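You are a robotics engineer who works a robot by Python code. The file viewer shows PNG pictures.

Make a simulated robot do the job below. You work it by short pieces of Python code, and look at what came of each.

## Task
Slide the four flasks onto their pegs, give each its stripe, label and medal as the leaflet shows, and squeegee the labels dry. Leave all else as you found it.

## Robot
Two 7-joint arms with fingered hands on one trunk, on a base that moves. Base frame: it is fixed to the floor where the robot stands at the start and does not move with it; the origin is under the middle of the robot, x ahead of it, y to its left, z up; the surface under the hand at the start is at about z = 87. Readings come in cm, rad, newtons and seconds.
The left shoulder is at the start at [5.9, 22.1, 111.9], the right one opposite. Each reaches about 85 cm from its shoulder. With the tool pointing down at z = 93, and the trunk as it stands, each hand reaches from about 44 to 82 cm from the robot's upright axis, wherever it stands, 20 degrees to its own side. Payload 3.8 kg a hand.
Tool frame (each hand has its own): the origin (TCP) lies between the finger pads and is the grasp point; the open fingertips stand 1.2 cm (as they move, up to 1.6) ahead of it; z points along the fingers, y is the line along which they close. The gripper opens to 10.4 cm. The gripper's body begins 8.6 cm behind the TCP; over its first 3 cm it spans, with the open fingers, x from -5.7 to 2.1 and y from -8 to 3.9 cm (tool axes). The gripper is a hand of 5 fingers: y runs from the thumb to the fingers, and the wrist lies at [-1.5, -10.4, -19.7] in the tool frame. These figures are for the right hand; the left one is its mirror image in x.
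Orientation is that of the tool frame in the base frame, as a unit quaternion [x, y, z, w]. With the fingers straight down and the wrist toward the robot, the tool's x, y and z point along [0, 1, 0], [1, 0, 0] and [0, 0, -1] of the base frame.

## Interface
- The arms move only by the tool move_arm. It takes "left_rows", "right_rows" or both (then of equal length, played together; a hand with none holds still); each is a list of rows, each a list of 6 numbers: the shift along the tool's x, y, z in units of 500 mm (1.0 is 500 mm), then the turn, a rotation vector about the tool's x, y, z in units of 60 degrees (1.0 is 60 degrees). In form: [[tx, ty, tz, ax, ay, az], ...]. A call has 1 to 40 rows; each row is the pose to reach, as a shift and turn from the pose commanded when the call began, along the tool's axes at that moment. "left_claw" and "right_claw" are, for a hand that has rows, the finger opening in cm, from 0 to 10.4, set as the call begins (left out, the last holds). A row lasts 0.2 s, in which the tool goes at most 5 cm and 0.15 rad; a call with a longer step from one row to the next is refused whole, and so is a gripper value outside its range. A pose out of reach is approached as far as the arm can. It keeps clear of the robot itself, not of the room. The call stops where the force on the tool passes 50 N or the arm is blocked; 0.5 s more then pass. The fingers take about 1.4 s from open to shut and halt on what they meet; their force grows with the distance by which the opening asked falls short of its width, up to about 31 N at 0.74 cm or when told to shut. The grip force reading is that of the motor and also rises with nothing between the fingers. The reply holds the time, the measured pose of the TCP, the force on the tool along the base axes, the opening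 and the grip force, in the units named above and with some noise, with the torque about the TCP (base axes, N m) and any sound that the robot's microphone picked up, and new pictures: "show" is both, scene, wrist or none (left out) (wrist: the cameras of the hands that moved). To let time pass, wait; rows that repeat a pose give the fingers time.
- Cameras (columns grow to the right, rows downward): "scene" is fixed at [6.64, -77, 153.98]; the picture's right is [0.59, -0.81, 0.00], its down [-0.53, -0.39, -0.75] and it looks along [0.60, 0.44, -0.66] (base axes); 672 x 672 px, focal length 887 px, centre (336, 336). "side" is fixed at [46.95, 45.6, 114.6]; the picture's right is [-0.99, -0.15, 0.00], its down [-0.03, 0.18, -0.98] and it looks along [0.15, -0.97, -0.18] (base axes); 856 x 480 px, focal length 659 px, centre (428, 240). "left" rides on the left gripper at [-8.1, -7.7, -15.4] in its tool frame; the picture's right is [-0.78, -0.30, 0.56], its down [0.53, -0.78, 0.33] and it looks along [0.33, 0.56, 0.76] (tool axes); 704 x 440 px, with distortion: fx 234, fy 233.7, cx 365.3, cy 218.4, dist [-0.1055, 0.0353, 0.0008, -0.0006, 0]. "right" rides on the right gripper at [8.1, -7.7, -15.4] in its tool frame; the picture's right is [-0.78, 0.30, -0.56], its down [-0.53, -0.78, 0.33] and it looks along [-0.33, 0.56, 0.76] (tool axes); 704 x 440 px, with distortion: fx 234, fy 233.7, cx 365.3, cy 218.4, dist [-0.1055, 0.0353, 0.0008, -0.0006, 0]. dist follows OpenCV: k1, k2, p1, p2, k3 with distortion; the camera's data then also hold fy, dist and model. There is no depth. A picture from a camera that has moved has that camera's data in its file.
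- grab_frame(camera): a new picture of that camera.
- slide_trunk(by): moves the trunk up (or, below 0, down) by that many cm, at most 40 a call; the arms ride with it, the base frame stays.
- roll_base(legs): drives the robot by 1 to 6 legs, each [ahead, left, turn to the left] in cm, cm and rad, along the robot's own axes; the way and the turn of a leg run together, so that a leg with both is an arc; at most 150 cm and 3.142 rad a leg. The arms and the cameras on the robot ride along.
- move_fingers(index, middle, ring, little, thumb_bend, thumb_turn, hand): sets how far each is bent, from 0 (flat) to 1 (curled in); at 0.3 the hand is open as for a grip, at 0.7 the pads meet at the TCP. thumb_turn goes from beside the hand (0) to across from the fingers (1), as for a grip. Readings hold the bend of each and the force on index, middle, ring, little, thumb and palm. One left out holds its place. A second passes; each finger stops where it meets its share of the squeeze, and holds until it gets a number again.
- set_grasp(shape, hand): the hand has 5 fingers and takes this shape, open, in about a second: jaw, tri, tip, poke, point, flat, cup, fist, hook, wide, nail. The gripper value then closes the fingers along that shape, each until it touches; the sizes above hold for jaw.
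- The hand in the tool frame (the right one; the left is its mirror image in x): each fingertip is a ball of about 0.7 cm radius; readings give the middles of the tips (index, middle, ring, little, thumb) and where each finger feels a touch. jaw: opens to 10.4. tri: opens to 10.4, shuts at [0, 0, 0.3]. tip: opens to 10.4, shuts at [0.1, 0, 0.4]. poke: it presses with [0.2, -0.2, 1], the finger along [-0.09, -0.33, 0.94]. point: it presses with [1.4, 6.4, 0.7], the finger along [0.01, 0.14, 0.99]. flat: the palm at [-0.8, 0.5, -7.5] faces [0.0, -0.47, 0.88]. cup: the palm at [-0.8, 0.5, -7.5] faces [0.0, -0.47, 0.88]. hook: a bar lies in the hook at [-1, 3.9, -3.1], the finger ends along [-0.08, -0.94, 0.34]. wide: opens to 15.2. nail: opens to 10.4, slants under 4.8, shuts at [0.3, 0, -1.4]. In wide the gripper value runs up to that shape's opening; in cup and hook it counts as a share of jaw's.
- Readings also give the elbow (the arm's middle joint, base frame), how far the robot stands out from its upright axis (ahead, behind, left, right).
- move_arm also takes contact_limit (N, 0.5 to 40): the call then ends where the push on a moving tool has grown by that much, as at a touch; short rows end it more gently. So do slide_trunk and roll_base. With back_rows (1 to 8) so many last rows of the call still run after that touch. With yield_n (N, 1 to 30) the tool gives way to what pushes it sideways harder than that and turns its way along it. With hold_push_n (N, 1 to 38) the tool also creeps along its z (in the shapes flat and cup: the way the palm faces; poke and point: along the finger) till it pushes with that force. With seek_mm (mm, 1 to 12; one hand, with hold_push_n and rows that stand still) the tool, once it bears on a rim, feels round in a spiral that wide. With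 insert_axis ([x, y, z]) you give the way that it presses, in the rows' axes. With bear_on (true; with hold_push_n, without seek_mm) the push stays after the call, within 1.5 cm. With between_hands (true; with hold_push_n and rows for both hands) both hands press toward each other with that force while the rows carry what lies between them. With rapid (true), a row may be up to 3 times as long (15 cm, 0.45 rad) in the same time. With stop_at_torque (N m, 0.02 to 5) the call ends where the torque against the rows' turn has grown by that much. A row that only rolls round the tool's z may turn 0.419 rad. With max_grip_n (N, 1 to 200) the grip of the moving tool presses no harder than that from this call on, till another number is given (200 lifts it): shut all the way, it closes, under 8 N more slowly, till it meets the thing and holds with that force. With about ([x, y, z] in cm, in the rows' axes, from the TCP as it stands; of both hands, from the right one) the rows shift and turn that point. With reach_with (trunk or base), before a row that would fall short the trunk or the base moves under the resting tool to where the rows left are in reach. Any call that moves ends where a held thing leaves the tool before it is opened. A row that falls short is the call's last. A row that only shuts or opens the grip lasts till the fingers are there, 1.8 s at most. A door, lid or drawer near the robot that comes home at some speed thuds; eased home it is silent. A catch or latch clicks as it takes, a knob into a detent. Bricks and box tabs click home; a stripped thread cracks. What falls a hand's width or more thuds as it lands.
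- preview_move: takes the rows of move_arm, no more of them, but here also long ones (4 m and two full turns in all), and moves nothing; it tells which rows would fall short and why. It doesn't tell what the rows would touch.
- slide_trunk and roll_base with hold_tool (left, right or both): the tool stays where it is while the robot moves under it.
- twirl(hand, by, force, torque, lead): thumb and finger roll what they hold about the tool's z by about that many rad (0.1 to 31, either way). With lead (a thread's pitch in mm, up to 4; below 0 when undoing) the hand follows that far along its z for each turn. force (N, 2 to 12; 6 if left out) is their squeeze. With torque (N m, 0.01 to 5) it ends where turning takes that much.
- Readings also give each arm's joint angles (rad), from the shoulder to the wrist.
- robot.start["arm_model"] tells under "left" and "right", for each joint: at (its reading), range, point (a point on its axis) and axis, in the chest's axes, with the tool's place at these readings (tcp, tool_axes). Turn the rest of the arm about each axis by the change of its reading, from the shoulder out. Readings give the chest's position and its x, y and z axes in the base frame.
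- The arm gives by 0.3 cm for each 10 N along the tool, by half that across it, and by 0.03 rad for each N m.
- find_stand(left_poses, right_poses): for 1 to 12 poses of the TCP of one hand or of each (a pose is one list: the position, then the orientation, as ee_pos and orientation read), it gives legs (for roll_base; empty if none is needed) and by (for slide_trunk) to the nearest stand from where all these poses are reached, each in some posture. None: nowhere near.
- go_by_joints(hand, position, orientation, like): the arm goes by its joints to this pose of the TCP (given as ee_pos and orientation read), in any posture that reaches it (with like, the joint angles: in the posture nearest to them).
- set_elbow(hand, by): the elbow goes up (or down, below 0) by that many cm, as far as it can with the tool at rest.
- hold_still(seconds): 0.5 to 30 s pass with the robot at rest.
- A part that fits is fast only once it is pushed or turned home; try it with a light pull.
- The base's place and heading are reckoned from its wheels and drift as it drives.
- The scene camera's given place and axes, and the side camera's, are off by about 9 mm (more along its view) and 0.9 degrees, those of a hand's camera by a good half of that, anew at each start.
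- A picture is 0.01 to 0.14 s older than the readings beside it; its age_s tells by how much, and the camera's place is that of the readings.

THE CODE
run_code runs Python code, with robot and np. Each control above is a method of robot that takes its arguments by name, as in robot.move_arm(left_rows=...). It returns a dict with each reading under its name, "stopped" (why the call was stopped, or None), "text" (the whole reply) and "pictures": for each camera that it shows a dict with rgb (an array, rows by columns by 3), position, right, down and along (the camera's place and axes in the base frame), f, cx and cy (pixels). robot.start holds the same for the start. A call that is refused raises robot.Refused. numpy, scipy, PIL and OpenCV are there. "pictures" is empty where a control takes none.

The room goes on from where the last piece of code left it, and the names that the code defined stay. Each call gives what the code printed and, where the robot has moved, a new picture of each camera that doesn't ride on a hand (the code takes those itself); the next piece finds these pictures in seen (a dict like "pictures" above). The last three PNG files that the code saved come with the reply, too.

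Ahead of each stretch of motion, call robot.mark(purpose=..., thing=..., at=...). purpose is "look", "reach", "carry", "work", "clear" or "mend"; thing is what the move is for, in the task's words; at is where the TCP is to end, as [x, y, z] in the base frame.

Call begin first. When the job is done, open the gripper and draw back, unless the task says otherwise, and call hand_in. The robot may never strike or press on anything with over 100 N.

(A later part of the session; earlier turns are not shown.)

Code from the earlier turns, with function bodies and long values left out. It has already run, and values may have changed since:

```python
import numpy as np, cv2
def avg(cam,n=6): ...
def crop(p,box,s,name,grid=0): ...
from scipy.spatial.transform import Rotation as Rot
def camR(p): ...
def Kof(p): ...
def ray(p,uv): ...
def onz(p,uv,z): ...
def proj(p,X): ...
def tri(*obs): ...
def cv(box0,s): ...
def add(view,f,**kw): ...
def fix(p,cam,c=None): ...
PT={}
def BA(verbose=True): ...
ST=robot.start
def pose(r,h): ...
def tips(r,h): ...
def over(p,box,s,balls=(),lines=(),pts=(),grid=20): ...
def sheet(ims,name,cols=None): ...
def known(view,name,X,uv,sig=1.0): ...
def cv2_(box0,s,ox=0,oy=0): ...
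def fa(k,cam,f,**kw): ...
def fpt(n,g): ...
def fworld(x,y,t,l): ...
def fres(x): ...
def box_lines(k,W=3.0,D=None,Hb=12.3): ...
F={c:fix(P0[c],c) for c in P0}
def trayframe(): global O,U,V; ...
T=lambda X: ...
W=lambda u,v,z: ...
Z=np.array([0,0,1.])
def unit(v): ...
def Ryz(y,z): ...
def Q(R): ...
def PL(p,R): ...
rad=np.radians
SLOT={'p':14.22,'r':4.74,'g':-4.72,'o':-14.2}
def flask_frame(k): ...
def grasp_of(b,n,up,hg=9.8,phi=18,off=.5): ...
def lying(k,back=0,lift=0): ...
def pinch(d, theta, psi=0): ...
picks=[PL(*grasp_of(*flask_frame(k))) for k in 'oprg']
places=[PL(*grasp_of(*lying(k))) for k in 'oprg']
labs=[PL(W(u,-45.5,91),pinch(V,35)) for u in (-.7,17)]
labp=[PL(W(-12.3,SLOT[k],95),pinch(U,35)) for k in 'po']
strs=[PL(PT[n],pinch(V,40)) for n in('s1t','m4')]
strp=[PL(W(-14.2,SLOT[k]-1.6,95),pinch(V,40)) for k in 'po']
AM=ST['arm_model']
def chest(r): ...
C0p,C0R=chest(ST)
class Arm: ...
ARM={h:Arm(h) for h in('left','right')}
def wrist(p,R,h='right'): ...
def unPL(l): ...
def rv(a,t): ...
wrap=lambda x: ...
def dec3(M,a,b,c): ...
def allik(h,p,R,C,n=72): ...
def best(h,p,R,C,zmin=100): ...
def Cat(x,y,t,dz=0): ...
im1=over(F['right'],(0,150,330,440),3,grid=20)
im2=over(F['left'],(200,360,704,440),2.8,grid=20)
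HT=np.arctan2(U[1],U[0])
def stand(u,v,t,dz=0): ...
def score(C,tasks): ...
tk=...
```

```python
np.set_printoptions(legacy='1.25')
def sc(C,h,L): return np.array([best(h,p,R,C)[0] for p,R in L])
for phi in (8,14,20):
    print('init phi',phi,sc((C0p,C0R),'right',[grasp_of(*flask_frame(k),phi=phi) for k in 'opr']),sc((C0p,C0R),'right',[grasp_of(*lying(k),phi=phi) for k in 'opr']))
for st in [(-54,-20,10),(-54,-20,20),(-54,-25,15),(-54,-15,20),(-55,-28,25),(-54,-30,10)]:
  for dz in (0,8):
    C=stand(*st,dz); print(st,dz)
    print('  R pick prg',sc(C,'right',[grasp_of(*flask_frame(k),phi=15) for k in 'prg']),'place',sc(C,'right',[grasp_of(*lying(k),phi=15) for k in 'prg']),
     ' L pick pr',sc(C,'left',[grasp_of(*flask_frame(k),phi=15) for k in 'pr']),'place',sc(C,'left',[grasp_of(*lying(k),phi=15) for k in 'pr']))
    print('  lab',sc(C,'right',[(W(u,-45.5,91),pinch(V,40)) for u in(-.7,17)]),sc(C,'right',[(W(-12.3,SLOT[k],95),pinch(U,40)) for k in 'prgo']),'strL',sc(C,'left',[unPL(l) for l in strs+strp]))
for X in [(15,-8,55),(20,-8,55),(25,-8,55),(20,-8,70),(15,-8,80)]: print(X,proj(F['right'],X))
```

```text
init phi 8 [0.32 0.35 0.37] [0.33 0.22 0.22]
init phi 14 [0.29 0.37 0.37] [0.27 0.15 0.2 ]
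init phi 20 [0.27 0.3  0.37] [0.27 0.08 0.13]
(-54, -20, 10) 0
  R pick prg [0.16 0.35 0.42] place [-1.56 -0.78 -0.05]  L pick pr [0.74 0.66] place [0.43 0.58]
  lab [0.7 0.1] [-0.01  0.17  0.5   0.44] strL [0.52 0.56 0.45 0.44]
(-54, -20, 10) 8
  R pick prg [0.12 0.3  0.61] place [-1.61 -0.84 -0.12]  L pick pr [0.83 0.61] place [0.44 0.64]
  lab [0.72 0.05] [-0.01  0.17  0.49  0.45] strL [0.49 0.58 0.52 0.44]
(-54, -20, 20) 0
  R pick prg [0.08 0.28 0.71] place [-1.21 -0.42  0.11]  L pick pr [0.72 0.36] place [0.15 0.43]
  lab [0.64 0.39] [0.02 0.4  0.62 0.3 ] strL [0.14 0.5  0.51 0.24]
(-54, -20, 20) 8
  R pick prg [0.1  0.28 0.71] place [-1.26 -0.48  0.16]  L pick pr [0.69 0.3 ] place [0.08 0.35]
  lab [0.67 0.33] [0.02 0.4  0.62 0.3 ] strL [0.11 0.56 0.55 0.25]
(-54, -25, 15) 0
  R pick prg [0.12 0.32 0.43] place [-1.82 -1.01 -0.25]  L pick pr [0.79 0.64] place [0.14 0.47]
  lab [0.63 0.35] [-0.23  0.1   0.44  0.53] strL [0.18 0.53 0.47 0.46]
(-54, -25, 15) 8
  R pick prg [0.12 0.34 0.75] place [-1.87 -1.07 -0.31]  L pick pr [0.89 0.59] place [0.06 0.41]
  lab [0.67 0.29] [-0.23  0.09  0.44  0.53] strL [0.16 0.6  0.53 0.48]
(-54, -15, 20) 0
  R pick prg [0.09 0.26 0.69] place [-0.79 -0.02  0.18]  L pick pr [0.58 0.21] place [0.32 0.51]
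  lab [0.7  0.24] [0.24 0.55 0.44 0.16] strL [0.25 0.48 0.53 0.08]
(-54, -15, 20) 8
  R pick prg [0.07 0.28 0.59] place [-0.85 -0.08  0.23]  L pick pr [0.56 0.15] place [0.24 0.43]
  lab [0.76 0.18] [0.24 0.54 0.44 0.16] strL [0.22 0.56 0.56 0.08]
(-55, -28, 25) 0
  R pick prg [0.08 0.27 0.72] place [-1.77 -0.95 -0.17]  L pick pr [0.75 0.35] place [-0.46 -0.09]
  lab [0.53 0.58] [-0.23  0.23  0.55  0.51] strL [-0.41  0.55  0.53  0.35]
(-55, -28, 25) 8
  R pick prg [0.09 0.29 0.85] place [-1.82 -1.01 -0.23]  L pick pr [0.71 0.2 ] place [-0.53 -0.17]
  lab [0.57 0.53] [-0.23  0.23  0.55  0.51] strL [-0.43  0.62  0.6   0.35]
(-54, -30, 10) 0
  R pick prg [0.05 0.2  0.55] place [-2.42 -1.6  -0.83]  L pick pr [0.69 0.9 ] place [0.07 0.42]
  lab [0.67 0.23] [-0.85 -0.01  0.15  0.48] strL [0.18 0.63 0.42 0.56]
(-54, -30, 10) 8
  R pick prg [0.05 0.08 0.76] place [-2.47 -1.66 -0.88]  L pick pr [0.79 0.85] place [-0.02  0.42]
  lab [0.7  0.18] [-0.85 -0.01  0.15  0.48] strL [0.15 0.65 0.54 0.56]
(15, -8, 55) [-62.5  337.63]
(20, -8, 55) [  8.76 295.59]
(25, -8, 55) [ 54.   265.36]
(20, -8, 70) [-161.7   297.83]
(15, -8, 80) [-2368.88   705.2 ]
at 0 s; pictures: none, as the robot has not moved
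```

```python
from scipy.interpolate import CubicSpline, PchipInterpolator
from scipy.spatial.transform import RotationSpline, Slerp
LAST=dict(ST); CMD={h:pose(ST,h) for h in('left','right')}
CMD['right']=(CMD['right'][0],Rot.from_quat([.70711,.70711,0,0]).as_matrix())
def ang(Ra,Rb): return np.linalg.norm(Rot.from_matrix(Ra.T@Rb).as_rotvec())
def path(start,wps,step=4.0,astep=.135,n=None,ease=True):
    ps=[start[0]]+[np.array(w[0],float) for w in wps]; Rs=[start[1]]+[w[1] for w in wps]
    d=[max(np.linalg.norm(ps[i+1]-ps[i])/step,ang(Rs[i],Rs[i+1])/astep,.05) for i in range(len(wps))]; t=np.r_[0,np.cumsum(d)]
    fp=PchipInterpolator(t,np.array(ps)); 
    qs=Rot.from_matrix(np.array(Rs)).as_quat()
    for i in range(1,len(qs)):
        if qs[i]@qs[i-1]<0: qs[i]*=-1
    fq=PchipInterpolator(t,qs)
    tt=np.linspace(0,t[-1],600); pp=fp(tt); rr=Rot.from_quat(fq(tt))
    ds=np.maximum(np.linalg.norm(np.diff(pp,axis=0),axis=1)/step,(rr[:-1].inv()*rr[1:]).magnitude()/astep)+1e-9; S=np.r_[0,np.cumsum(ds)]
    N=n or int(np.ceil(S[-1]+(1.5 if ease and S[-1]>1.5 else 0)-1e-3)); N=max(N,1)
    w=np.ones(N)
    if ease and N>=4: w[0]=.55; w[-1]=.35; w[-2]=.75
    s=np.cumsum(w)/w.sum()*S[-1]; tk=np.interp(s,S,tt)
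    return [(fp(x),Rot.from_quat(fq(x)).as_matrix()) for x in tk]
def rows(h,poses,base=None):
    p0,R0=base or CMD[h]
    return [list(map(float,np.r_[R0.T@(p-p0)/50,Rot.from_matrix(R0.T@R).as_rotvec()/(np.pi/3)])) for p,R in poses]
def brief(r,hs):
    for h in hs:
        p,R=pose(r,h); print(h,'T',T(p),'dcmd',p-CMD[h][0],'ang',round(np.degrees(ang(R,CMD[h][1])),2),'F',r[h+'_wrist_force'],'Tq',r[h+'_wrist_torque'],'w',r[h+'_grip_width'],'g',r[h+'_gripper_force'],'ff',r[h+'_finger forces'],'q',np.array(r[h+'_joint angles']))
    print('clock',r['clock'],'stopped',r['stopped'],[l for l in r['text'].split('\n') if any(k in l.lower() for k in('sound','heard','click','thud','short'))])
def run(left=None,right=None,quiet=False,**kw):
    global LAST
    a={}; L={'left':left,'right':right}; hs=[h for h in L if L[h] is not None]
    for h in hs: a[h+'_rows']=rows(h,L[h])
    r=robot.move_arm(**a,**kw); LAST=r
    for h in hs:
        CMD[h]=L[h][-1]
        p,R=pose(r,h)
        if r['stopped'] or 'hold_push_n' in kw or 'yield_n' in kw or np.linalg.norm(p-CMD[h][0])>1.0 or ang(R,CMD[h][1])>.06: CMD[h]=(p,R); print('(resynced',h,')')
    if not quiet: brief(r,hs)
    return r
def prev(left=None,right=None):
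    a={h+'_rows':rows(h,l) for h,l in(('left',left),('right',right)) if l is not None}
    r=robot.preview_move(**a); print('preview:',r['text']); return r
def handpts(h,w=10.4):
    a=w/2+.7; k=w/10.4; S=[]
    for x,zt in((.6,.3),(-1.1,.4),(-2.8,0),(-4.3,-1.9)):
        S+=[(x,a,zt,.7),(x,2.2+4*k,zt-2.2-.9*k,.85),(x,3.3+1.9*k,zt-5-.6*k,.95),(x,3.2+.9*k,-7,1.),(x,2.6,-9,1.4)]
    S+=[(0,-a,.2,.8),(0,-1.7-3.6*k,-1.8,1.1),(0,-2.8-1.6*k,-5.4,1.3),(0,-3.5,-8.7,1.8)]
    for x in(0,-3.5): S+=[(x,0,-10.5,2.2),(x,-2.5,-12,2.3)]
    S+=[(-1.5,-5.8,-14.5,4.2),(-1.5,-10.4,-19.7,5.5),(8.1,-7.7,-15.4,2.5)]
    S=np.array(S)
    if h=='left': S[:,0]*=-1
    return S
OBST={}
def obox(name,c,ax,half): OBST[name]=(np.array(c,float),np.array(ax,float),np.array(half,float))
TA=np.array([U,V,Z])
obox('table',W(10,30,86),TA,(35.3,92,2)); obox('wall',W(.75,0,90.5),TA,(.75,19.45,2.54)); obox('tray',W(-9,0,88.8),TA,(10.4,19.45,.87))
e=unit(PT['dFL']-PT['dNL']); DU=unit([e[0],e[1],0]); DV=np.cross(Z,DU)
obox('disp',np.r_[np.mean([PT[n] for n in('dFL','dFR','dNL','dNR')],0)[:2],90.45],[DU,DV,Z],(11.7,1.9,2.5))
obox('lstand',W(8,-41.6,89.5),TA,(15.3,2.7,1.5)); obox('squeegee',[52.9,-65.63,88.75],[unit([.98,.16,0]),unit([-.16,.98,0]),Z],(2.45,2.45,.75))
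lt=tri((F['scene'],(536,105)),(F['side'],(322,116)))[0]; print('leaflet top right?',T(lt)); 
lt=tri((F['left'],(306,17)),(F['side'],(41,115)))[0]; print('leaflet top left',T(lt))
sl=unit(T(lt)*[1,0,1]-np.array([8.3,0,88.6])); LS=sl[0]*U+sl[2]*Z; LL_=np.linalg.norm(T(lt)*[1,0,1]-np.array([8.3,0,88.6]))
obox('leaflet',W(8.3,14.6,88.6)+LS*LL_/2,[LS,V,np.cross(LS,V)],(LL_/2,21,.3))
def setflask(k,b,n,up):
    obox('f'+k,b+up*6.2,[np.cross(up,n),n,up],(2.8,1.62,6.2)); obox('n'+k,b+up*14,[np.cross(up,n),n,up],(1.1,1.1,1.8))
for k in 'rpgo': setflask(k,*flask_frame(k))
def flaskpts(rel):  # spheres on a held flask, in tool frame
    b,n,up=rel; a=np.cross(up,n)
    return np.array([np.r_[b+up*hh+a*aa+n*nn,.5] for hh in(.5,4,8,11.5) for aa in(-2.3,2.3) for nn in(-1.12,1.12)]+[np.r_[b+up*14.7,1.05]])
def clear(h,poses,w=10.4,skip=(),extra=None,S=None,top=4):
    S=handpts(h,w) if S is None else S
    if extra is not None: S=np.vstack([S,extra])
    out={}
    for i,(p,R) in enumerate(poses):
        X=p+S[:,:3]@R.T
        for n,(c,ax,hf) in OBST.items():
            if n in skip: continue
            q=np.abs((X-c)@ax.T)-hf; d=np.linalg.norm(np.maximum(q,0),axis=1)+np.minimum(q.max(1),0)-S[:,3]; j=d.argmin()
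            if n not in out or d[j]<out[n][0]: out[n]=(round(d[j],2),i,tuple(S[j,:3].round(1)))
    print('clear',h,len(poses),'rows',sorted([(v[0],n,v[1],v[2]) for n,v in out.items()])[:top])
gp,gR=grasp_of(*flask_frame('o'),hg=9.8,phi=11,off=.4)
pre=gp-gR[:,2]*5
Rm=Slerp([0,1],Rot.from_matrix([CMD['right'][1],gR]))(.6).as_matrix()
pr=path(CMD['right'],[(np.array([28.5,-51,102.]),Rm),(pre,gR)])
pl=path(CMD['left'],[(np.array([52,10,123.]),CMD['left'][1])],n=len(pr))
clear('right',pr); clear('left',pl); r=prev(left=pl,right=pr); print(r.keys())
```

```text
leaflet top right? [ 22.03  -7.07 114.77]
leaflet top left [ 23.38  35.56 114.38]
clear right 16 rows [(3.26, 'fo', 13, (0.6, 5.9, 0.3)), (4.05, 'no', 12, (0.6, 5.9, 0.3)), (6.2, 'table', 15, (-4.3, 5.9, -1.9)), (9.27, 'tray', 15, (0.0, -5.9, 0.2))]
clear left 16 rows [(14.18, 'disp', 0, (-0.0, -5.9, 0.2)), (18.77, 'leaflet', 0, (-0.6, 5.9, 0.3)), (19.03, 'table', 0, (1.1, 5.9, 0.4)), (21.11, 'wall', 0, (-0.6, 5.9, 0.3))]
preview: right hand would fall short: row 5, 6, 7, 8, 9, 10, 11, 12, 13, 14, 15, 16 (row 5: joint 2 at its end (1 is at the shoulder); short by 0.5 cm and 0.052 rad; another posture of the arm reaches the last pose; with reach_with the robot looks for a place from which the rows are in reach)
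left fingertips at the last pose, as now bent (base frame): [[57.7, 9.4, 122.7], [57.8, 11.1, 122.6], [57.9, 12.8, 123.0], [57.6, 14.3, 124.9], [46.0, 9.9, 122.8]]
right fingertips at the last pose, as now bent (base frame): [[34.0, -65.4, 99.3], [33.8, -65.6, 97.6], [33.1, -65.7, 96.0], [30.9, -65.7, 94.9], [32.3, -53.9, 98.7]]
dict_keys(['stopped', 'text', 'right hand would fall short', 'left fingertips at the last pose, as now bent (base frame)', 'right fingertips at the last pose, as now bent (base frame)', 'pictures'])
at 0 s; pictures: scene, side
```

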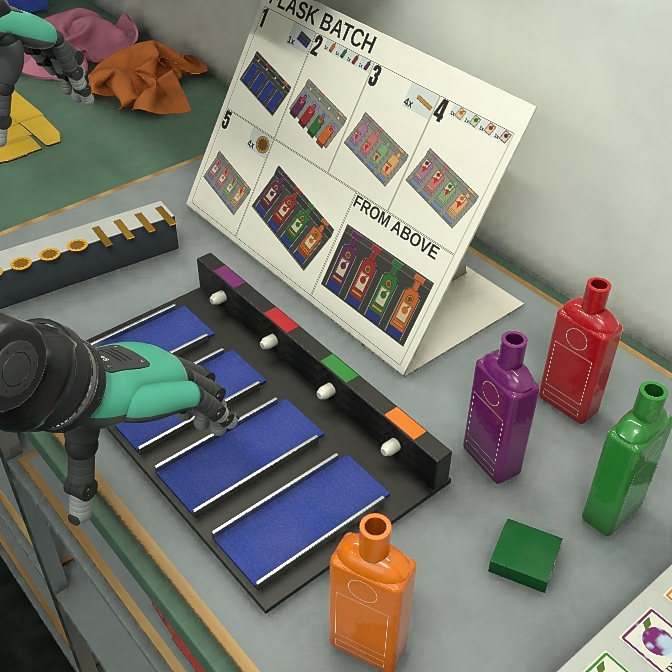

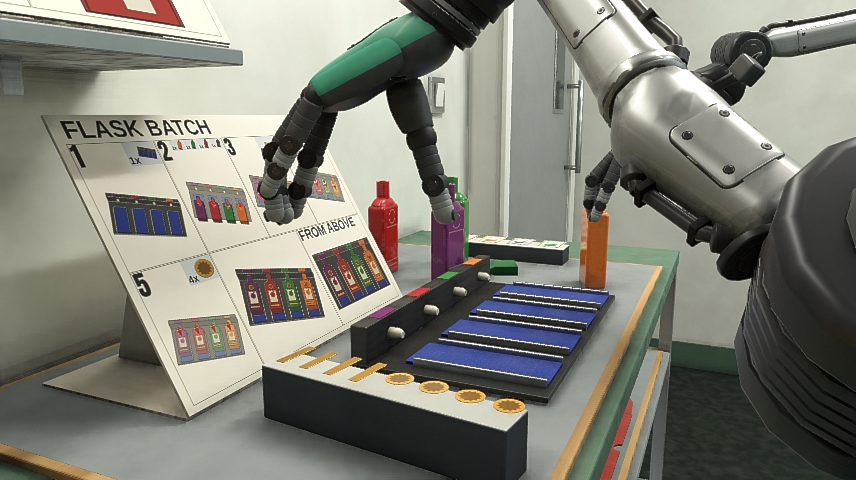

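```python
def margins(h,qs,es,d,C,zmin=100):
    A=ARM[h]; ew=es@C[1].T+C[0]; sg=1 if h=='left' else -1
    m=np.minimum(qs-A.lo,A.hi-qs); m[:,3]=np.minimum((A.d4[0]-d)/10,A.hi[3]-qs[:,3]); m=m.min(1)
    m=np.minimum(m,(ew[:,2]-zmin)/10); m=np.minimum(m,np.maximum(es[:,1]*sg-20,es[:,0]-22)/10); return m,ew
def dp(h,poses,C,q0=None,jump=.45,zmin=98,n=120):
    cost=None; hist=[]
    for i,(p,R) in enumerate(poses):
        qs,es,d=allik(h,p,R,C,n)
        if not len(qs): print('no ik at',i,d); return None
        m,ew=margins(h,qs,es,d,C,zmin); c=np.exp(-m/.15)
        if cost is None:
            cost=c+(0 if q0 is None else np.where(np.abs(qs-q0).max(1)<jump,0,1e6)); arg=None
        else:
            D=np.abs(qs[:,None]-pq[None]); M=cost[None]+np.where(D.max(2)<jump,0,1e6)+2*(D**2).sum(2); arg=M.argmin(1); cost=M.min(1)+c
        hist.append((qs,ew,m,arg)); pq=qs
    j=cost.argmin(); tot=cost[j]; out=[]
    for qs,ew,m,arg in hist[::-1]:
        out.append((qs[j],ew[j],m[j])); j=arg[j] if arg is not None else 0
    return tot,out[::-1]
def slerp(Ra,Rb,s): return Slerp([0,1],Rot.from_matrix([Ra,Rb]))(s).as_matrix()
GP={'o':dict(hg=9.8,phi=11,off=.4),'p':dict(hg=10.2,phi=13,off=.4),'r':dict(hg=9.8,phi=11,off=.4),'g':dict(hg=10,phi=13,off=.4)}
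def cyc(k,start=None):
    g=grasp_of(*flask_frame(k),**GP[k]); pl=grasp_of(*lying(k,back=3),**GP[k]); hm=grasp_of(*lying(k),**GP[k])
    pre=(g[0]-g[1][:,2]*5,g[1]); up=(g[0]+Z*5,g[1]); ab=(pl[0]+Z*5,pl[1]); mid=((up[0]+ab[0])/2+Z*5,slerp(g[1],pl[1],.5))
    L=[pre] if start is None else path(start,[((start[0]+pre[0])/2+Z*5-U*4,slerp(start[1],g[1],.5)),pre],step=3,astep=.1)
    return L+path(pre,[g,up,mid,ab,pl,hm,(hm[0]+Z*7,hm[1])],step=3,astep=.1)
L=cyc('o'); n1=len(L); L+=cyc('p',L[-1]); n2=len(L); L+=cyc('r',L[-1])
tot,out=dp('right',L,(C0p,C0R)); print(tot,n1,n2,len(L))
for i in range(0,len(L),4): print(i,out[i][0],out[i][1],round(out[i][2],2))
```

```text
175.70477213631307 28 72 117
0 [ 1.37  0.04  1.83  2.25  0.3  -1.8  -0.1 ] [ 32.65 -26.08 100.53] 0.21
4 [ 1.43 -0.07  1.66  2.27  0.17 -1.68 -0.02] [ 33.71 -22.88 102.57] 0.25
8 [ 1.35 -0.2   1.28  2.33 -0.37 -1.59  0.13] [ 33.2  -19.06 101.59] 0.19
12 [ 1.27 -0.22  0.93  2.19 -0.87 -1.64  0.32] [ 32.52 -18.15 100.21] 0.18
16 [ 1.25 -0.2   0.75  1.92 -1.25 -1.74  0.45] [ 32.48 -18.39 100.05] 0.2
20 [ 1.26 -0.2   0.73  1.56 -1.54 -1.81  0.57] [ 32.64 -18.29 100.45] 0.2
24 [ 1.25 -0.19  0.84  1.36 -1.54 -1.72  0.75] [ 32.48 -18.65  99.96] 0.2
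28 [ 1.34 -0.17  0.77  1.39 -1.57 -1.78  0.68] [ 33.52 -19.14 102.45] 0.23
32 [ 1.24 -0.23  0.68  1.74 -1.38 -1.66  0.76] [ 32.22 -17.14  99.93] 0.17
36 [ 0.72  0.46  0.22  2.   -0.46 -2.    1.45] [ 21.82 -35.78  91.41] -0.66
40 [ 0.37  1.16 -0.05  2.04  0.08 -1.72  2.5 ] [ 11.12 -48.86 101.04] 0.28
44 [ 0.41  1.11 -0.27  1.87 -0.24 -1.51  2.87] [ 11.88 -47.98  99.44] 0.14
48 [ 0.77  1.12 -0.51  1.69 -0.15 -1.46  2.8 ] [ 15.87 -47.8  101.84] 0.2
52 [ 1.69  1.21 -1.44  1.8   0.45 -1.76  2.72] [ 19.03 -48.36 111.6 ] 0.25
56 [ 2.43  0.88 -2.24  1.7   1.18 -1.77  2.74] [ 22.86 -43.06 123.57] 0.24
60 [ 2.46  0.55 -2.34  1.47  1.68 -1.8   2.56] [ 26.95 -35.43 127.47] 0.21
64 [ 2.31  0.25 -2.4   1.16  2.04 -1.87  2.32] [ 31.44 -27.37 125.44] 0.14
68 [ 2.09  0.17 -2.39  0.92  2.   -1.84  2.23] [ 34.01 -25.03 119.89] 0.17
72 [ 2.24  0.2  -2.4   0.98  2.01 -1.89  2.22] [ 32.43 -26.1  123.86] 0.12
76 [ 2.43  0.58 -2.31  1.46  1.62 -1.74  2.51] [ 27.06 -36.28 126.55] 0.26
80 [ 2.26  1.03 -2.01  1.77  1.01 -1.74  2.63] [ 21.6  -45.76 119.41] 0.27
84 [ 1.4   1.27 -1.17  1.78  0.39 -1.5   2.63] [ 17.02 -49.14 109.21] 0.37
88 [ 0.78  1.06 -0.53  1.45 -0.17 -1.04  2.8 ] [ 16.91 -46.83 100.56] 0.2
92 [ 1.02  0.9  -0.63  1.13 -0.25 -0.89  2.77] [ 22.16 -43.83 100.74] 0.23
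96 [ 1.34  1.1  -1.02  1.43  0.25 -1.28  2.54] [ 20.8  -46.97 107.31] 0.47
100 [ 2.04  1.08 -1.78  1.55  0.8  -1.58  2.47] [ 21.67 -46.5  116.19] 0.42
104 [ 2.43  0.83 -2.26  1.52  1.37 -1.71  2.43] [ 23.69 -42.03 124.13] 0.29
108 [ 2.42  0.6  -2.37  1.43  1.77 -1.83  2.34] [ 26.96 -36.84 126.13] 0.18
112 [ 2.21  0.52 -2.37  1.35  1.81 -1.77  2.35] [ 30.36 -34.91 121.95] 0.2
116 [ 2.31  0.46 -2.4   1.22  1.88 -1.86  2.21] [ 29.88 -33.22 124.72] 0.15
at 0 s; pictures: none, as the robot has not moved
```

```python
def show(res,every=4):
    if res is None: return
    tot,out=res; print('cost',round(tot,1),'min margin',round(min(o[2] for o in out),2))
    for i in list(range(0,len(out),every))+[len(out)-1]: print(' ',i,out[i][0],out[i][1],round(out[i][2],2))
L=[CMD['right']]*10+pr+cyc('o')
show(dp('right',L,(C0p,C0R),ARM['right'].q0,zmin=92))
CB=stand(-54.5,-16,20)
L=cyc('p'); L+=cyc('r',L[-1]); show(dp('left',L,CB),6)
show(dp('right',cyc('g'),CB))
```

```text
cost 1000020.2 min margin 0.07
  0 [-0.98  1.05  1.63  2.39 -1.59  1.4  -2.84] [ -5.17 -48.87 107.16] 0.12
  4 [-0.98  1.05  1.63  2.39 -1.59  1.4  -2.84] [ -5.17 -48.87 107.16] 0.12
  8 [-0.98  1.05  1.63  2.39 -1.59  1.4  -2.84] [ -5.17 -48.87 107.16] 0.12
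  12 [-0.92  0.74  1.62  2.44 -1.54  1.26 -2.82] [-11.59 -43.97 103.11] 0.07
  16 [-0.79  0.41  1.55  2.41 -1.51  1.08 -2.74] [-15.12 -36.48  97.35] 0.1
  20 [-0.8   0.27  1.42  2.35 -1.57  0.75 -2.49] [-16.47 -32.66  96.15] 0.17
  24 [-0.75  0.31  1.17  2.26 -2.1   0.42 -1.78] [-14.94 -33.59  94.76] 0.25
  28 [-0.69  0.44  1.03  2.21 -2.53  0.41 -1.35] [-12.43 -36.75  94.31] 0.23
  32 [-0.69  0.64  1.22  2.32 -2.46  0.88 -1.27] [ -9.86 -41.82  96.96] 0.19
  36 [-0.55  0.99  1.18  2.28 -2.41  1.49 -1.25] [ -2.31 -48.07 100.98] 0.23
  40 [-0.2   1.38  0.79  2.06 -2.27  1.89 -1.18] [  6.62 -51.19 108.01] 0.12
  44 [-0.14  2.1   0.27  1.75 -1.64  1.67 -1.03] [ 13.35 -46.99 125.62] 0.34
  48 [-0.61  2.25  0.44  1.52 -1.51  1.67 -1.05] [ 21.44 -44.01 123.8 ] 0.31
  52 [-0.67  2.29  0.56  1.34 -1.52  1.75 -1.17] [ 22.88 -42.96 123.71] 0.26
  53 [-0.65  2.3   0.56  1.34 -1.52  1.77 -1.18] [ 22.74 -42.86 124.09] 0.24
cost 6.7 min margin 0.23
  0 [ 1.43  0.32 -1.44  1.77  0.55 -0.35 -0.69] [ 33.31  -7.15 103.38] 0.54
  6 [ 1.56  0.3  -1.33  1.63  1.22 -0.53 -1.1 ] [ 34.42  -7.58 107.47] 0.7
  12 [ 1.79  0.51 -1.36  1.56  1.93 -0.99 -1.2 ] [ 32.28  -1.7  113.89] 0.91
  18 [ 1.94  0.55 -1.61  1.21  2.34 -1.48 -1.27] [ 31.42  -0.91 116.88] 0.53
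  24 [ 1.8   0.36 -1.76  0.78  2.39 -1.66 -1.43] [ 34.16  -5.76 113.06] 0.27
  30 [ 1.91  0.48 -1.59  1.12  2.29 -1.47 -1.27] [ 32.39  -2.52 116.48] 0.53
  36 [ 1.76  0.49 -1.35  1.61  1.7  -0.97 -1.  ] [ 32.61  -2.22 113.07] 0.89
  42 [ 1.47  0.15 -1.32  1.49  0.73 -0.58 -0.76] [ 34.78 -11.86 104.75] 0.55
  48 [ 1.51 -0.17 -1.41  0.92  0.66 -0.2  -0.84] [ 34.78 -21.11 105.74] 0.23
  54 [ 1.74  0.15 -1.39  1.3   1.43 -0.7  -1.02] [ 35.66 -11.71 112.48] 0.55
  60 [ 1.9   0.36 -1.48  1.33  2.04 -1.14 -1.08] [ 33.76  -5.73 116.72] 0.77
  66 [ 1.82  0.48 -1.61  1.26  2.3  -1.47 -1.1 ] [ 32.74  -2.6  114.03] 0.54
  72 [ 1.87  0.36 -1.63  1.05  2.35 -1.55 -1.16] [ 34.05  -5.98 115.43] 0.46
  72 [ 1.87  0.36 -1.63  1.05  2.35 -1.55 -1.16] [ 34.05  -5.98 115.43] 0.46
cost 10.3 min margin 0.11
  0 [-0.01  1.21  0.25  1.51  2.49 -0.78  0.1 ] [ 13.91 -87.22 101.98] 0.37
  4 [ 0.08  1.21  0.23  1.67  2.27 -0.69  0.38] [ 14.78 -87.14 102.12] 0.41
  8 [ 0.05  1.24  0.37  2.05  1.39 -0.86  1.42] [ 14.51 -87.53 103.14] 0.47
  12 [ 0.94  1.29 -0.44  2.19  1.14 -1.37  2.  ] [ 21.14 -86.73 107.19] 0.32
  16 [ 2.09  1.03 -1.58  2.08  1.37 -1.66  2.45] [ 28.87 -81.87 117.86] 0.34
  20 [ 2.51  0.53 -2.1   1.8   1.89 -1.64  2.65] [ 31.55 -70.59 129.23] 0.35
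  24 [ 2.47  0.08 -2.3   1.41  2.32 -1.77  2.66] [ 33.53 -58.04 129.94] 0.23
  28 [ 2.21 -0.05 -2.34  1.2   2.33 -1.8   2.71] [ 36.9  -53.85 123.07] 0.21
  32 [ 2.34 -0.12 -2.45  1.08  2.46 -1.89  2.56] [ 34.96 -52.44 126.24] 0.11
  32 [ 2.34 -0.12 -2.45  1.08  2.46 -1.89  2.56] [ 34.96 -52.44 126.24] 0.11
at 0 s; pictures: none, as the robot has not moved
```

```python
L=cyc('o')
qs,es,d=allik('right',*L[0],(C0p,C0R),24); m,ew=margins('right',qs,es,d,(C0p,C0R),80)
for q,e,mm in zip(qs,ew,m):
    if mm>0.05:
        res=dp('right',L,(C0p,C0R),q,jump=.4,zmin=85)
        print(q,e,round(mm,2),'->',round(res[0],1),round(min(o[2] for o in res[1]),2),res[1][len(L)//2][0],res[1][-1][0])
for st in [(-66,-30,0),(-62,-35,0),(-60,-30,-15),(-62,-25,-15),(-64,-20,-20),(-58,-22,-15)]:
    res=dp('left',L,stand(*st),zmin=95); print(st,res and (round(res[0],1),round(min(o[2] for o in res[1]),2),res[1][0][0],res[1][-1][0]))
```

```text
[-0.15  2.5  -1.26  2.25  2.32  1.37  1.69] [ 13.63 -41.75 132.34] 0.06 -> 1000007.2 0.18 [ 1.18 -0.13  0.75  2.06 -1.01 -1.77  0.43] [ 1.37 -0.17  0.81  1.34 -1.61 -1.78  0.68]
[ 0.16  2.44 -1.36  2.25  2.23  1.2   1.54] [  6.88 -43.18 132.36] 0.13 -> 1000007.2 0.18 [ 1.18 -0.13  0.75  2.06 -1.01 -1.77  0.43] [ 1.37 -0.17  0.81  1.34 -1.61 -1.78  0.68]
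[ 0.48  2.4  -1.48  2.25  2.16  1.02  1.39] [  0.22 -43.97 130.69] 0.16 -> 1000007.2 0.18 [ 1.18 -0.13  0.75  2.06 -1.01 -1.77  0.43] [ 1.37 -0.17  0.81  1.34 -1.61 -1.78  0.68]
[ 0.82  2.4  -1.62  2.25  2.11  0.83  1.24] [ -5.88 -44.07 127.45] 0.17 -> 1000007.2 0.18 [ 1.18 -0.13  0.75  2.06 -1.01 -1.77  0.43] [ 1.37 -0.17  0.81  1.34 -1.61 -1.78  0.68]
[ 1.14  2.43 -1.75  2.25  2.1   0.63  1.07] [-11.01 -43.47 122.86] 0.14 -> 1000007.2 0.18 [ 1.18 -0.13  0.75  2.06 -1.01 -1.77  0.43] [ 1.37 -0.17  0.81  1.34 -1.61 -1.78  0.68]
[ 1.45  2.48 -1.86  2.25  2.16  0.44  0.84] [-14.82 -42.22 117.24] 0.08 -> 1000007.2 0.18 [ 1.18 -0.13  0.75  2.06 -1.01 -1.77  0.43] [ 1.37 -0.17  0.81  1.34 -1.61 -1.78  0.68]
[-0.15  2.5  -1.26  2.25 -0.82 -1.37 -1.45] [ 13.63 -41.75 132.34] 0.06 -> 1000007.2 0.18 [ 1.18 -0.13  0.75  2.06 -1.01 -1.77  0.43] [ 1.37 -0.17  0.81  1.34 -1.61 -1.78  0.68]
[ 0.16  2.44 -1.36  2.25 -0.91 -1.2  -1.6 ] [  6.88 -43.18 132.36] 0.13 -> 1000007.2 0.18 [ 1.18 -0.13  0.75  2.06 -1.01 -1.77  0.43] [ 1.37 -0.17  0.81  1.34 -1.61 -1.78  0.68]
[ 0.48  2.4  -1.48  2.25 -0.99 -1.02 -1.75] [  0.22 -43.97 130.69] 0.16 -> 1000007.2 0.18 [ 1.18 -0.13  0.75  2.06 -1.01 -1.77  0.43] [ 1.37 -0.17  0.81  1.34 -1.61 -1.78  0.68]
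[ 0.82  2.4  -1.62  2.25 -1.03 -0.83 -1.9 ] [ -5.88 -44.07 127.45] 0.17 -> 1000007.2 0.18 [ 1.18 -0.13  0.75  2.06 -1.01 -1.77  0.43] [ 1.37 -0.17  0.81  1.34 -1.61 -1.78  0.68]
[ 1.14  2.43 -1.75  2.25 -1.04 -0.63 -2.07] [-11.01 -43.47 122.86] 0.14 -> 1000007.2 0.18 [ 1.18 -0.13  0.75  2.06 -1.01 -1.77  0.43] [ 1.37 -0.17  0.81  1.34 -1.61 -1.78  0.68]
[ 1.45  2.48 -1.86  2.25 -0.98 -0.44 -2.3 ] [-14.82 -42.22 117.24] 0.08 -> 1000007.2 0.18 [ 1.18 -0.13  0.75  2.06 -1.01 -1.77  0.43] [ 1.37 -0.17  0.81  1.34 -1.61 -1.78  0.68]
[2.46 0.46 1.99 2.25 2.58 1.66 2.03] [ 25.64 -37.4  127.39] 0.27 -> 1000007.2 0.18 [ 1.18 -0.13  0.75  2.06 -1.01 -1.77  0.43] [ 1.37 -0.17  0.81  1.34 -1.61 -1.78  0.68]
[2.71 0.55 1.95 2.25 2.44 1.52 1.85] [ 20.03 -39.78 130.65] 0.25 -> 1000007.2 0.18 [ 1.18 -0.13  0.75  2.06 -1.01 -1.77  0.43] [ 1.37 -0.17  0.81  1.34 -1.61 -1.78  0.68]
[-0.89  0.38  1.14  2.25 -2.36  0.3  -1.39] [-16.27 -35.54  98.17] 0.26 -> 8.0 0.09 [-0.2   1.38  0.79  2.06 -2.27  1.89 -1.18] [-0.65  2.3   0.56  1.34 -1.52  1.77 -1.18]
[-0.65  0.28  1.15  2.25 -2.15  0.47 -1.77] [-13.32 -32.85  92.53] 0.27 -> 8.0 0.09 [-0.2   1.38  0.79  2.06 -2.27  1.89 -1.18] [-0.65  2.3   0.56  1.34 -1.52  1.77 -1.18]
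[-0.42  0.19  1.19  2.25 -2.1   0.66 -1.99] [ -8.89 -30.23  87.93] 0.27 -> 8.0 0.09 [-0.2   1.38  0.79  2.06 -2.27  1.89 -1.18] [-0.65  2.3   0.56  1.34 -1.52  1.77 -1.18]
[-0.19  0.1   1.25  2.25 -2.12  0.86 -2.16] [ -3.29 -27.85  84.66] 0.27 -> 8.0 0.09 [-0.2   1.38  0.79  2.06 -2.27  1.89 -1.18] [-0.65  2.3   0.56  1.34 -1.52  1.77 -1.18]
[ 0.05  0.03  1.32  2.25 -2.17  1.04 -2.3 ] [  3.11 -25.88  82.97] 0.27 -> 8.4 0.09 [-0.2   1.38  0.79  2.06 -2.27  1.89 -1.18] [-0.65  2.3   0.56  1.34 -1.52  1.77 -1.18]
[ 0.29 -0.02  1.41  2.25 -2.24  1.22 -2.45] [  9.87 -24.45  82.95] 0.27 -> 10.4 0.03 [-0.2   1.38  0.79  2.06 -2.27  1.89 -1.18] [-0.65  2.3   0.56  1.34 -1.52  1.77 -1.18]
[ 0.54 -0.05  1.51  2.25 -2.34  1.39 -2.6 ] [ 16.53 -23.66  84.62] 0.27 -> 10.2 0.03 [-0.2   1.38  0.79  2.06 -2.27  1.89 -1.18] [-0.65  2.3   0.56  1.34 -1.52  1.77 -1.18]
[ 0.78 -0.05  1.61  2.25 -2.46  1.54 -2.77] [ 22.63 -23.56  87.86] 0.24 -> 10.2 0.03 [-0.2   1.38  0.79  2.06 -2.27  1.89 -1.18] [-0.65  2.3   0.56  1.34 -1.52  1.77 -1.18]
[ 1.03 -0.03  1.71  2.25 -2.6   1.67 -2.95] [ 27.76 -24.16  92.45] 0.05 -> 10.2 0.03 [-0.2   1.38  0.79  2.06 -2.27  1.89 -1.18] [-0.65  2.3   0.56  1.34 -1.52  1.77 -1.18]
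[2.21 0.35 2.   2.25 2.74 1.76 2.23] [ 30.07 -34.78 122.78] 0.12 -> 1000007.2 0.18 [ 1.18 -0.13  0.75  2.06 -1.01 -1.77  0.43] [ 1.37 -0.17  0.81  1.34 -1.61 -1.78  0.68]
[ 2.46  0.46  1.99  2.25 -0.56 -1.66 -1.11] [ 25.64 -37.4  127.39] 0.27 -> 7.8 0.18 [ 1.18 -0.13  0.75  2.06 -1.01 -1.77  0.43] [ 1.37 -0.17  0.81  1.34 -1.61 -1.78  0.68]
[ 2.71  0.55  1.95  2.25 -0.7  -1.52 -1.29] [ 20.03 -39.78 130.65] 0.25 -> 7.9 0.18 [ 1.18 -0.13  0.75  2.06 -1.01 -1.77  0.43] [ 1.37 -0.17  0.81  1.34 -1.61 -1.78  0.68]
[-0.89  0.38  1.14  2.25  0.78 -0.3   1.75] [-16.27 -35.54  98.17] 0.26 -> 8.0 0.09 [-0.2   1.38  0.79  2.06  0.87 -1.89  1.96] [-0.65  2.3   0.56  1.34  1.63 -1.77  1.96]
[-0.65  0.28  1.15  2.25  0.99 -0.47  1.37] [-13.32 -32.85  92.53] 0.27 -> 8.0 0.09 [-0.2   1.38  0.79  2.06  0.87 -1.89  1.96] [-0.65  2.3   0.56  1.34  1.63 -1.77  1.96]
[-0.42  0.19  1.19  2.25  1.04 -0.66  1.15] [ -8.89 -30.23  87.93] 0.27 -> 8.0 0.09 [-0.2   1.38  0.79  2.06  0.87 -1.89  1.96] [-0.65  2.3   0.56  1.34  1.63 -1.77  1.96]
[-0.19  0.1   1.25  2.25  1.03 -0.86  0.99] [ -3.29 -27.85  84.66] 0.27 -> 8.0 0.09 [-0.2   1.38  0.79  2.06  0.87 -1.89  1.96] [-0.65  2.3   0.56  1.34  1.63 -1.77  1.96]
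[ 0.05  0.03  1.32  2.25  0.98 -1.04  0.84] [  3.11 -25.88  82.97] 0.27 -> 8.4 0.09 [-0.2   1.38  0.79  2.06  0.87 -1.89  1.96] [-0.65  2.3   0.56  1.34  1.63 -1.77  1.96]
[ 0.29 -0.02  1.41  2.25  0.9  -1.22  0.69] [  9.87 -24.45  82.95] 0.27 -> 7.5 0.14 [ 1.18 -0.13  0.75  2.06 -1.01 -1.77  0.43] [ 1.37 -0.17  0.81  1.34 -1.61 -1.78  0.68]
[ 0.54 -0.05  1.51  2.25  0.8  -1.39  0.54] [ 16.53 -23.66  84.62] 0.27 -> 7.2 0.18 [ 1.18 -0.13  0.75  2.06 -1.01 -1.77  0.43] [ 1.37 -0.17  0.81  1.34 -1.61 -1.78  0.68]
[ 0.78 -0.05  1.61  2.25  0.68 -1.54  0.38] [ 22.63 -23.56  87.86] 0.27 -> 7.2 0.18 [ 1.18 -0.13  0.75  2.06 -1.01 -1.77  0.43] [ 1.37 -0.17  0.81  1.34 -1.61 -1.78  0.68]
[ 1.03 -0.03  1.71  2.25  0.54 -1.67  0.19] [ 27.76 -24.16  92.45] 0.27 -> 7.2 0.18 [ 1.18 -0.13  0.75  2.06 -1.01 -1.77  0.43] [ 1.37 -0.17  0.81  1.34 -1.61 -1.78  0.68]
[ 1.27  0.01  1.8   2.25  0.37 -1.77 -0.01] [ 31.56 -25.41  98.08] 0.23 -> 7.2 0.18 [ 1.18 -0.13  0.75  2.06 -1.01 -1.77  0.43] [ 1.37 -0.17  0.81  1.34 -1.61 -1.78  0.68]
[ 1.51  0.08  1.88  2.25  0.18 -1.83 -0.23] [ 33.79 -27.24 104.35] 0.17 -> 7.2 0.18 [ 1.18 -0.13  0.75  2.06 -1.01 -1.77  0.43] [ 1.37 -0.17  0.81  1.34 -1.61 -1.78  0.68]
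[ 1.74  0.16  1.94  2.25 -0.02 -1.85 -0.46] [ 34.29 -29.52 110.86] 0.15 -> 7.3 0.18 [ 1.18 -0.13  0.75  2.06 -1.01 -1.77  0.43] [ 1.37 -0.17  0.81  1.34 -1.61 -1.78  0.68]
[ 1.98  0.25  1.98  2.25 -0.21 -1.83 -0.69] [ 33.02 -32.09 117.14] 0.18 -> 7.5 0.16 [ 1.18 -0.13  0.75  2.06 -1.01 -1.77  0.43] [ 1.37 -0.17  0.81  1.34 -1.61 -1.78  0.68]
[ 2.21  0.35  2.    2.25 -0.4  -1.76 -0.91] [ 30.07 -34.78 122.78] 0.25 -> 7.7 0.16 [ 1.18 -0.13  0.75  2.06 -1.01 -1.77  0.43] [ 1.37 -0.17  0.81  1.34 -1.61 -1.78  0.68]
(-66, -30, 0) (6.1, 0.09, array([ 1.22,  0.59, -1.47,  2.42, -0.28, -1.53, -0.08]), array([ 1.77,  0.47, -1.4 ,  0.76,  2.13, -1.65, -1.14]))
no ik at 0 21.612965267095767
(-62, -35, 0) None
no ik at 0 19.51363833643444
(-60, -30, -15) None
no ik at 0 24.525051048453655
(-62, -25, -15) None
(-64, -20, -20) (8.4, 0.05, array([ 1.15,  0.5 , -1.45,  2.4 , -0.41, -1.91, -0.1 ]), array([ 1.66,  1.05, -1.31,  1.44,  2.1 , -1.43, -0.76]))
no ik at 4 24.655057312019427
(-58, -22, -15) None
at 0 s; pictures: none, as the robot has not moved
```

```python
def cyc2(k,phi,yawmid=0,hg=9.8):
    g=grasp_of(*flask_frame(k),hg=hg,phi=phi,off=.4); pl=grasp_of(*lying(k,back=3),hg=hg,phi=phi,off=.4); hm=grasp_of(*lying(k),hg=hg,phi=phi,off=.4)
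    pre=(g[0]-g[1][:,2]*4,g[1]); up=(g[0]+Z*4,g[1]); ab=(pl[0]+Z*5,pl[1]); mid=(up[0]*.35+ab[0]*.65+Z*5,rv(Z,rad(yawmid))[0]@slerp(g[1],pl[1],.5))
    return [pre]+path(pre,[g,up,mid,ab,pl,hm,(hm[0]+Z*7,hm[1])],step=3,astep=.1)
for dz in (0,10,20):
  C=(C0p+[0,0,dz],C0R)
  for ym in (0,20):
    L=cyc2('o',9,ym)
    s0=(CMD['right'][0]+[0,0,dz],CMD['right'][1])
    L0=[s0]*8+path(s0,[(np.array([29.5,-51,102.+dz/2]),slerp(s0[1],L[0][1],.6)),L[0]],step=2,astep=.07)
    res=dp('right',L0+L,C,ARM['right'].q0,zmin=85); o=res[1]
    print(dz,ym,'from now',round(res[0],1),round(min(x[2] for x in o),2),o[len(L0)][0],o[-1][0])
    qs,es,d=allik('right',*L[0],C,12); m,ew=margins('right',qs,es,d,C,80)
    for q,e,mm in zip(qs,ew,m):
        if mm>.15 and abs(q[4])<1.6 and e[1]<-27:
            res=dp('right',L,C,q,jump=.4,zmin=85)
            if res[0]<1e5: print('    ',q,e,'->',round(res[0],1),round(min(o[2] for o in res[1]),2),res[1][len(L)//2][0],res[1][-1][0])
```

```text
0 0 from now 1000023.1 0.08 [-0.51  0.23  1.13  2.23 -2.13  0.53 -1.88] [-0.62  2.29  0.54  1.38 -1.53  1.74 -1.15]
     [ 2.42  0.46  2.04  2.23 -0.51 -1.68 -1.09] [ 26.26 -37.39 126.56] -> 8.1 0.16 [ 1.1  -0.16  0.73  2.11 -0.93 -1.75  0.52] [ 1.33 -0.17  0.77  1.38 -1.56 -1.79  0.68]
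     [-0.88  0.41  1.1   2.23  0.62 -0.25  1.91] [-15.83 -36.09  98.02] -> 7.2 0.16 [-0.27  1.39  0.8   2.11  0.86 -1.82  2.05] [-0.62  2.29  0.54  1.38  1.62 -1.74  1.99]
     [-0.42  0.19  1.15  2.23  1.03 -0.6   1.17] [ -8.78 -30.31  87.89] -> 7.2 0.16 [-0.27  1.39  0.8   2.11  0.86 -1.82  2.05] [-0.62  2.29  0.54  1.38  1.62 -1.74  1.99]
     [ 1.95  0.24  2.01  2.23 -0.15 -1.82 -0.67] [ 33.31 -31.62 116.42] -> 7.7 0.16 [ 1.1  -0.16  0.73  2.11 -0.93 -1.75  0.52] [ 1.33 -0.17  0.77  1.38 -1.56 -1.79  0.68]
0 20 from now 1000021.8 0.08 [-0.51  0.23  1.13  2.23 -2.13  0.53 -1.88] [-0.62  2.29  0.54  1.38 -1.53  1.74 -1.15]
     [ 2.42  0.46  2.04  2.23 -0.51 -1.68 -1.09] [ 26.26 -37.39 126.56] -> 7.5 0.18 [ 1.26 -0.19  0.86  2.04 -0.93 -1.77  0.14] [ 1.33 -0.17  0.77  1.38 -1.56 -1.79  0.68]
     [-0.88  0.41  1.1   2.23  0.62 -0.25  1.91] [-15.83 -36.09  98.02] -> 6.0 0.22 [-0.19  1.35  0.78  2.04  0.96 -1.74  1.69] [-0.62  2.29  0.54  1.38  1.62 -1.74  1.99]
     [-0.42  0.19  1.15  2.23  1.03 -0.6   1.17] [ -8.78 -30.31  87.89] -> 5.9 0.22 [-0.19  1.35  0.78  2.04  0.96 -1.74  1.69] [-0.62  2.29  0.54  1.38  1.62 -1.74  1.99]
     [ 1.95  0.24  2.01  2.23 -0.15 -1.82 -0.67] [ 33.31 -31.62 116.42] -> 7.2 0.18 [ 1.26 -0.19  0.86  2.04 -0.93 -1.77  0.14] [ 1.33 -0.17  0.77  1.38 -1.56 -1.79  0.68]
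10 0 from now 1000020.4 0.07 [-0.67  0.28  0.89  2.04  1.14 -0.13  1.1 ] [-0.85  2.25  0.59  1.39  1.55 -1.6   2.11]
     [ 1.99  0.55  2.33  2.04 -0.24 -1.8  -1.06] [ 29.48 -39.2  125.66] -> 8.6 0.1 [ 0.72 -0.13  0.71  2.15 -0.65 -1.67  0.75] [ 1.1  -0.14  0.73  1.39 -1.35 -1.75  0.83]
     [ 2.44  0.86  2.26  2.04 -0.61 -1.62 -1.45] [ 20.27 -45.81 131.6 ] -> 9.5 0.08 [ 0.72 -0.13  0.71  2.15 -0.65 -1.67  0.75] [ 1.1  -0.14  0.73  1.39 -1.35 -1.75  0.83]
     [-0.56  0.19  0.93  2.04  1.28 -0.25  0.86] [-11.64 -29.99  99.77] -> 5.7 0.21 [-0.44  1.29  0.69  2.15  0.69 -1.63  2.16] [-0.85  2.25  0.59  1.39  1.55 -1.6   2.11]
     [ 1.6   0.24  2.24  2.04  0.17 -1.82 -0.63] [ 33.18 -31.35 116.25] -> 7.9 0.12 [ 0.72 -0.13  0.71  2.15 -0.65 -1.67  0.75] [ 1.1  -0.14  0.73  1.39 -1.35 -1.75  0.83]
10 20 from now 1000019.2 0.07 [-0.4   0.08  1.01  2.04 -1.85  0.41 -2.42] [-0.85  2.25  0.59  1.39 -1.59  1.6  -1.04]
     [ 1.99  0.55  2.33  2.04 -0.24 -1.8  -1.06] [ 29.48 -39.2  125.66] -> 6.8 0.19 [ 0.82 -0.11  0.8   2.09 -0.55 -1.74  0.39] [ 1.1  -0.14  0.73  1.39 -1.35 -1.75  0.83]
     [ 2.44  0.86  2.26  2.04 -0.61 -1.62 -1.45] [ 20.27 -45.81 131.6 ] -> 7.5 0.17 [ 0.82 -0.11  0.8   2.09 -0.55 -1.74  0.39] [ 1.1  -0.14  0.73  1.39 -1.35 -1.75  0.83]
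     [-0.56  0.19  0.93  2.04  1.28 -0.25  0.86] [-11.64 -29.99  99.77] -> 4.6 0.21 [-0.62  1.3   0.89  2.09  0.86 -1.47  1.82] [-0.85  2.25  0.59  1.39  1.55 -1.6   2.11]
     [ 1.6   0.24  2.24  2.04  0.17 -1.82 -0.63] [ 33.18 -31.35 116.25] -> 6.3 0.19 [ 0.82 -0.11  0.8   2.09 -0.55 -1.74  0.39] [ 1.1  -0.14  0.73  1.39 -1.35 -1.75  0.83]
20 0 from now 1000018.7 0.07 [-0.28  0.01  0.96  1.76  1.79 -0.41  0.02] [ 0.91 -0.08  0.67  1.28 -1.16 -1.68  1.02]
     [-0.84  0.61  0.53  1.76  1.36  0.42  1.08] [-12.26 -40.14 117.57] -> 4.3 0.25 [ 0.31  0.04  0.59  2.07 -0.35 -1.54  1.15] [ 0.91 -0.08  0.67  1.28 -1.16 -1.68  1.02]
     [-0.57  0.27  0.72  1.76 -0.12  0.16  2.23] [-11.1  -31.75 110.04] -> 4.7 0.25 [ 0.31  0.04  0.59  2.07 -0.35 -1.54  1.15] [ 0.91 -0.08  0.67  1.28 -1.16 -1.68  1.02]
     [ 1.3   0.22  2.38  1.76  0.41 -1.71 -0.65] [ 30.41 -30.34 118.05] -> 9.2 0.05 [ 2.33 -0.1   2.47  2.07 -0.22 -0.29 -1.25] [ 1.94 -0.16  2.33  1.28  0.26  0.85 -1.72]
20 20 from now 1000018.1 0.07 [-0.28  0.01  0.96  1.76  1.79 -0.41  0.02] [ 0.91 -0.08  0.67  1.28 -1.16 -1.68  1.02]
     [-0.84  0.61  0.53  1.76  1.36  0.42  1.08] [-12.26 -40.14 117.57] -> 4.2 0.25 [ 0.36  0.07  0.66  2.03 -0.18 -1.59  0.79] [ 0.91 -0.08  0.67  1.28 -1.16 -1.68  1.02]
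     [-0.57  0.27  0.72  1.76 -0.12  0.16  2.23] [-11.1  -31.75 110.04] -> 4.6 0.25 [ 0.36  0.07  0.66  2.03 -0.18 -1.59  0.79] [ 0.91 -0.08  0.67  1.28 -1.16 -1.68  1.02]
     [ 1.3   0.22  2.38  1.76  0.41 -1.71 -0.65] [ 30.41 -30.34 118.05] -> 7.1 0.08 [ 0.39  0.03  0.68  2.03 -0.21 -1.58  0.75] [ 0.91 -0.08  0.67  1.28 -1.16 -1.68  1.02]
at 0 s; pictures: none, as the robot has not moved
```

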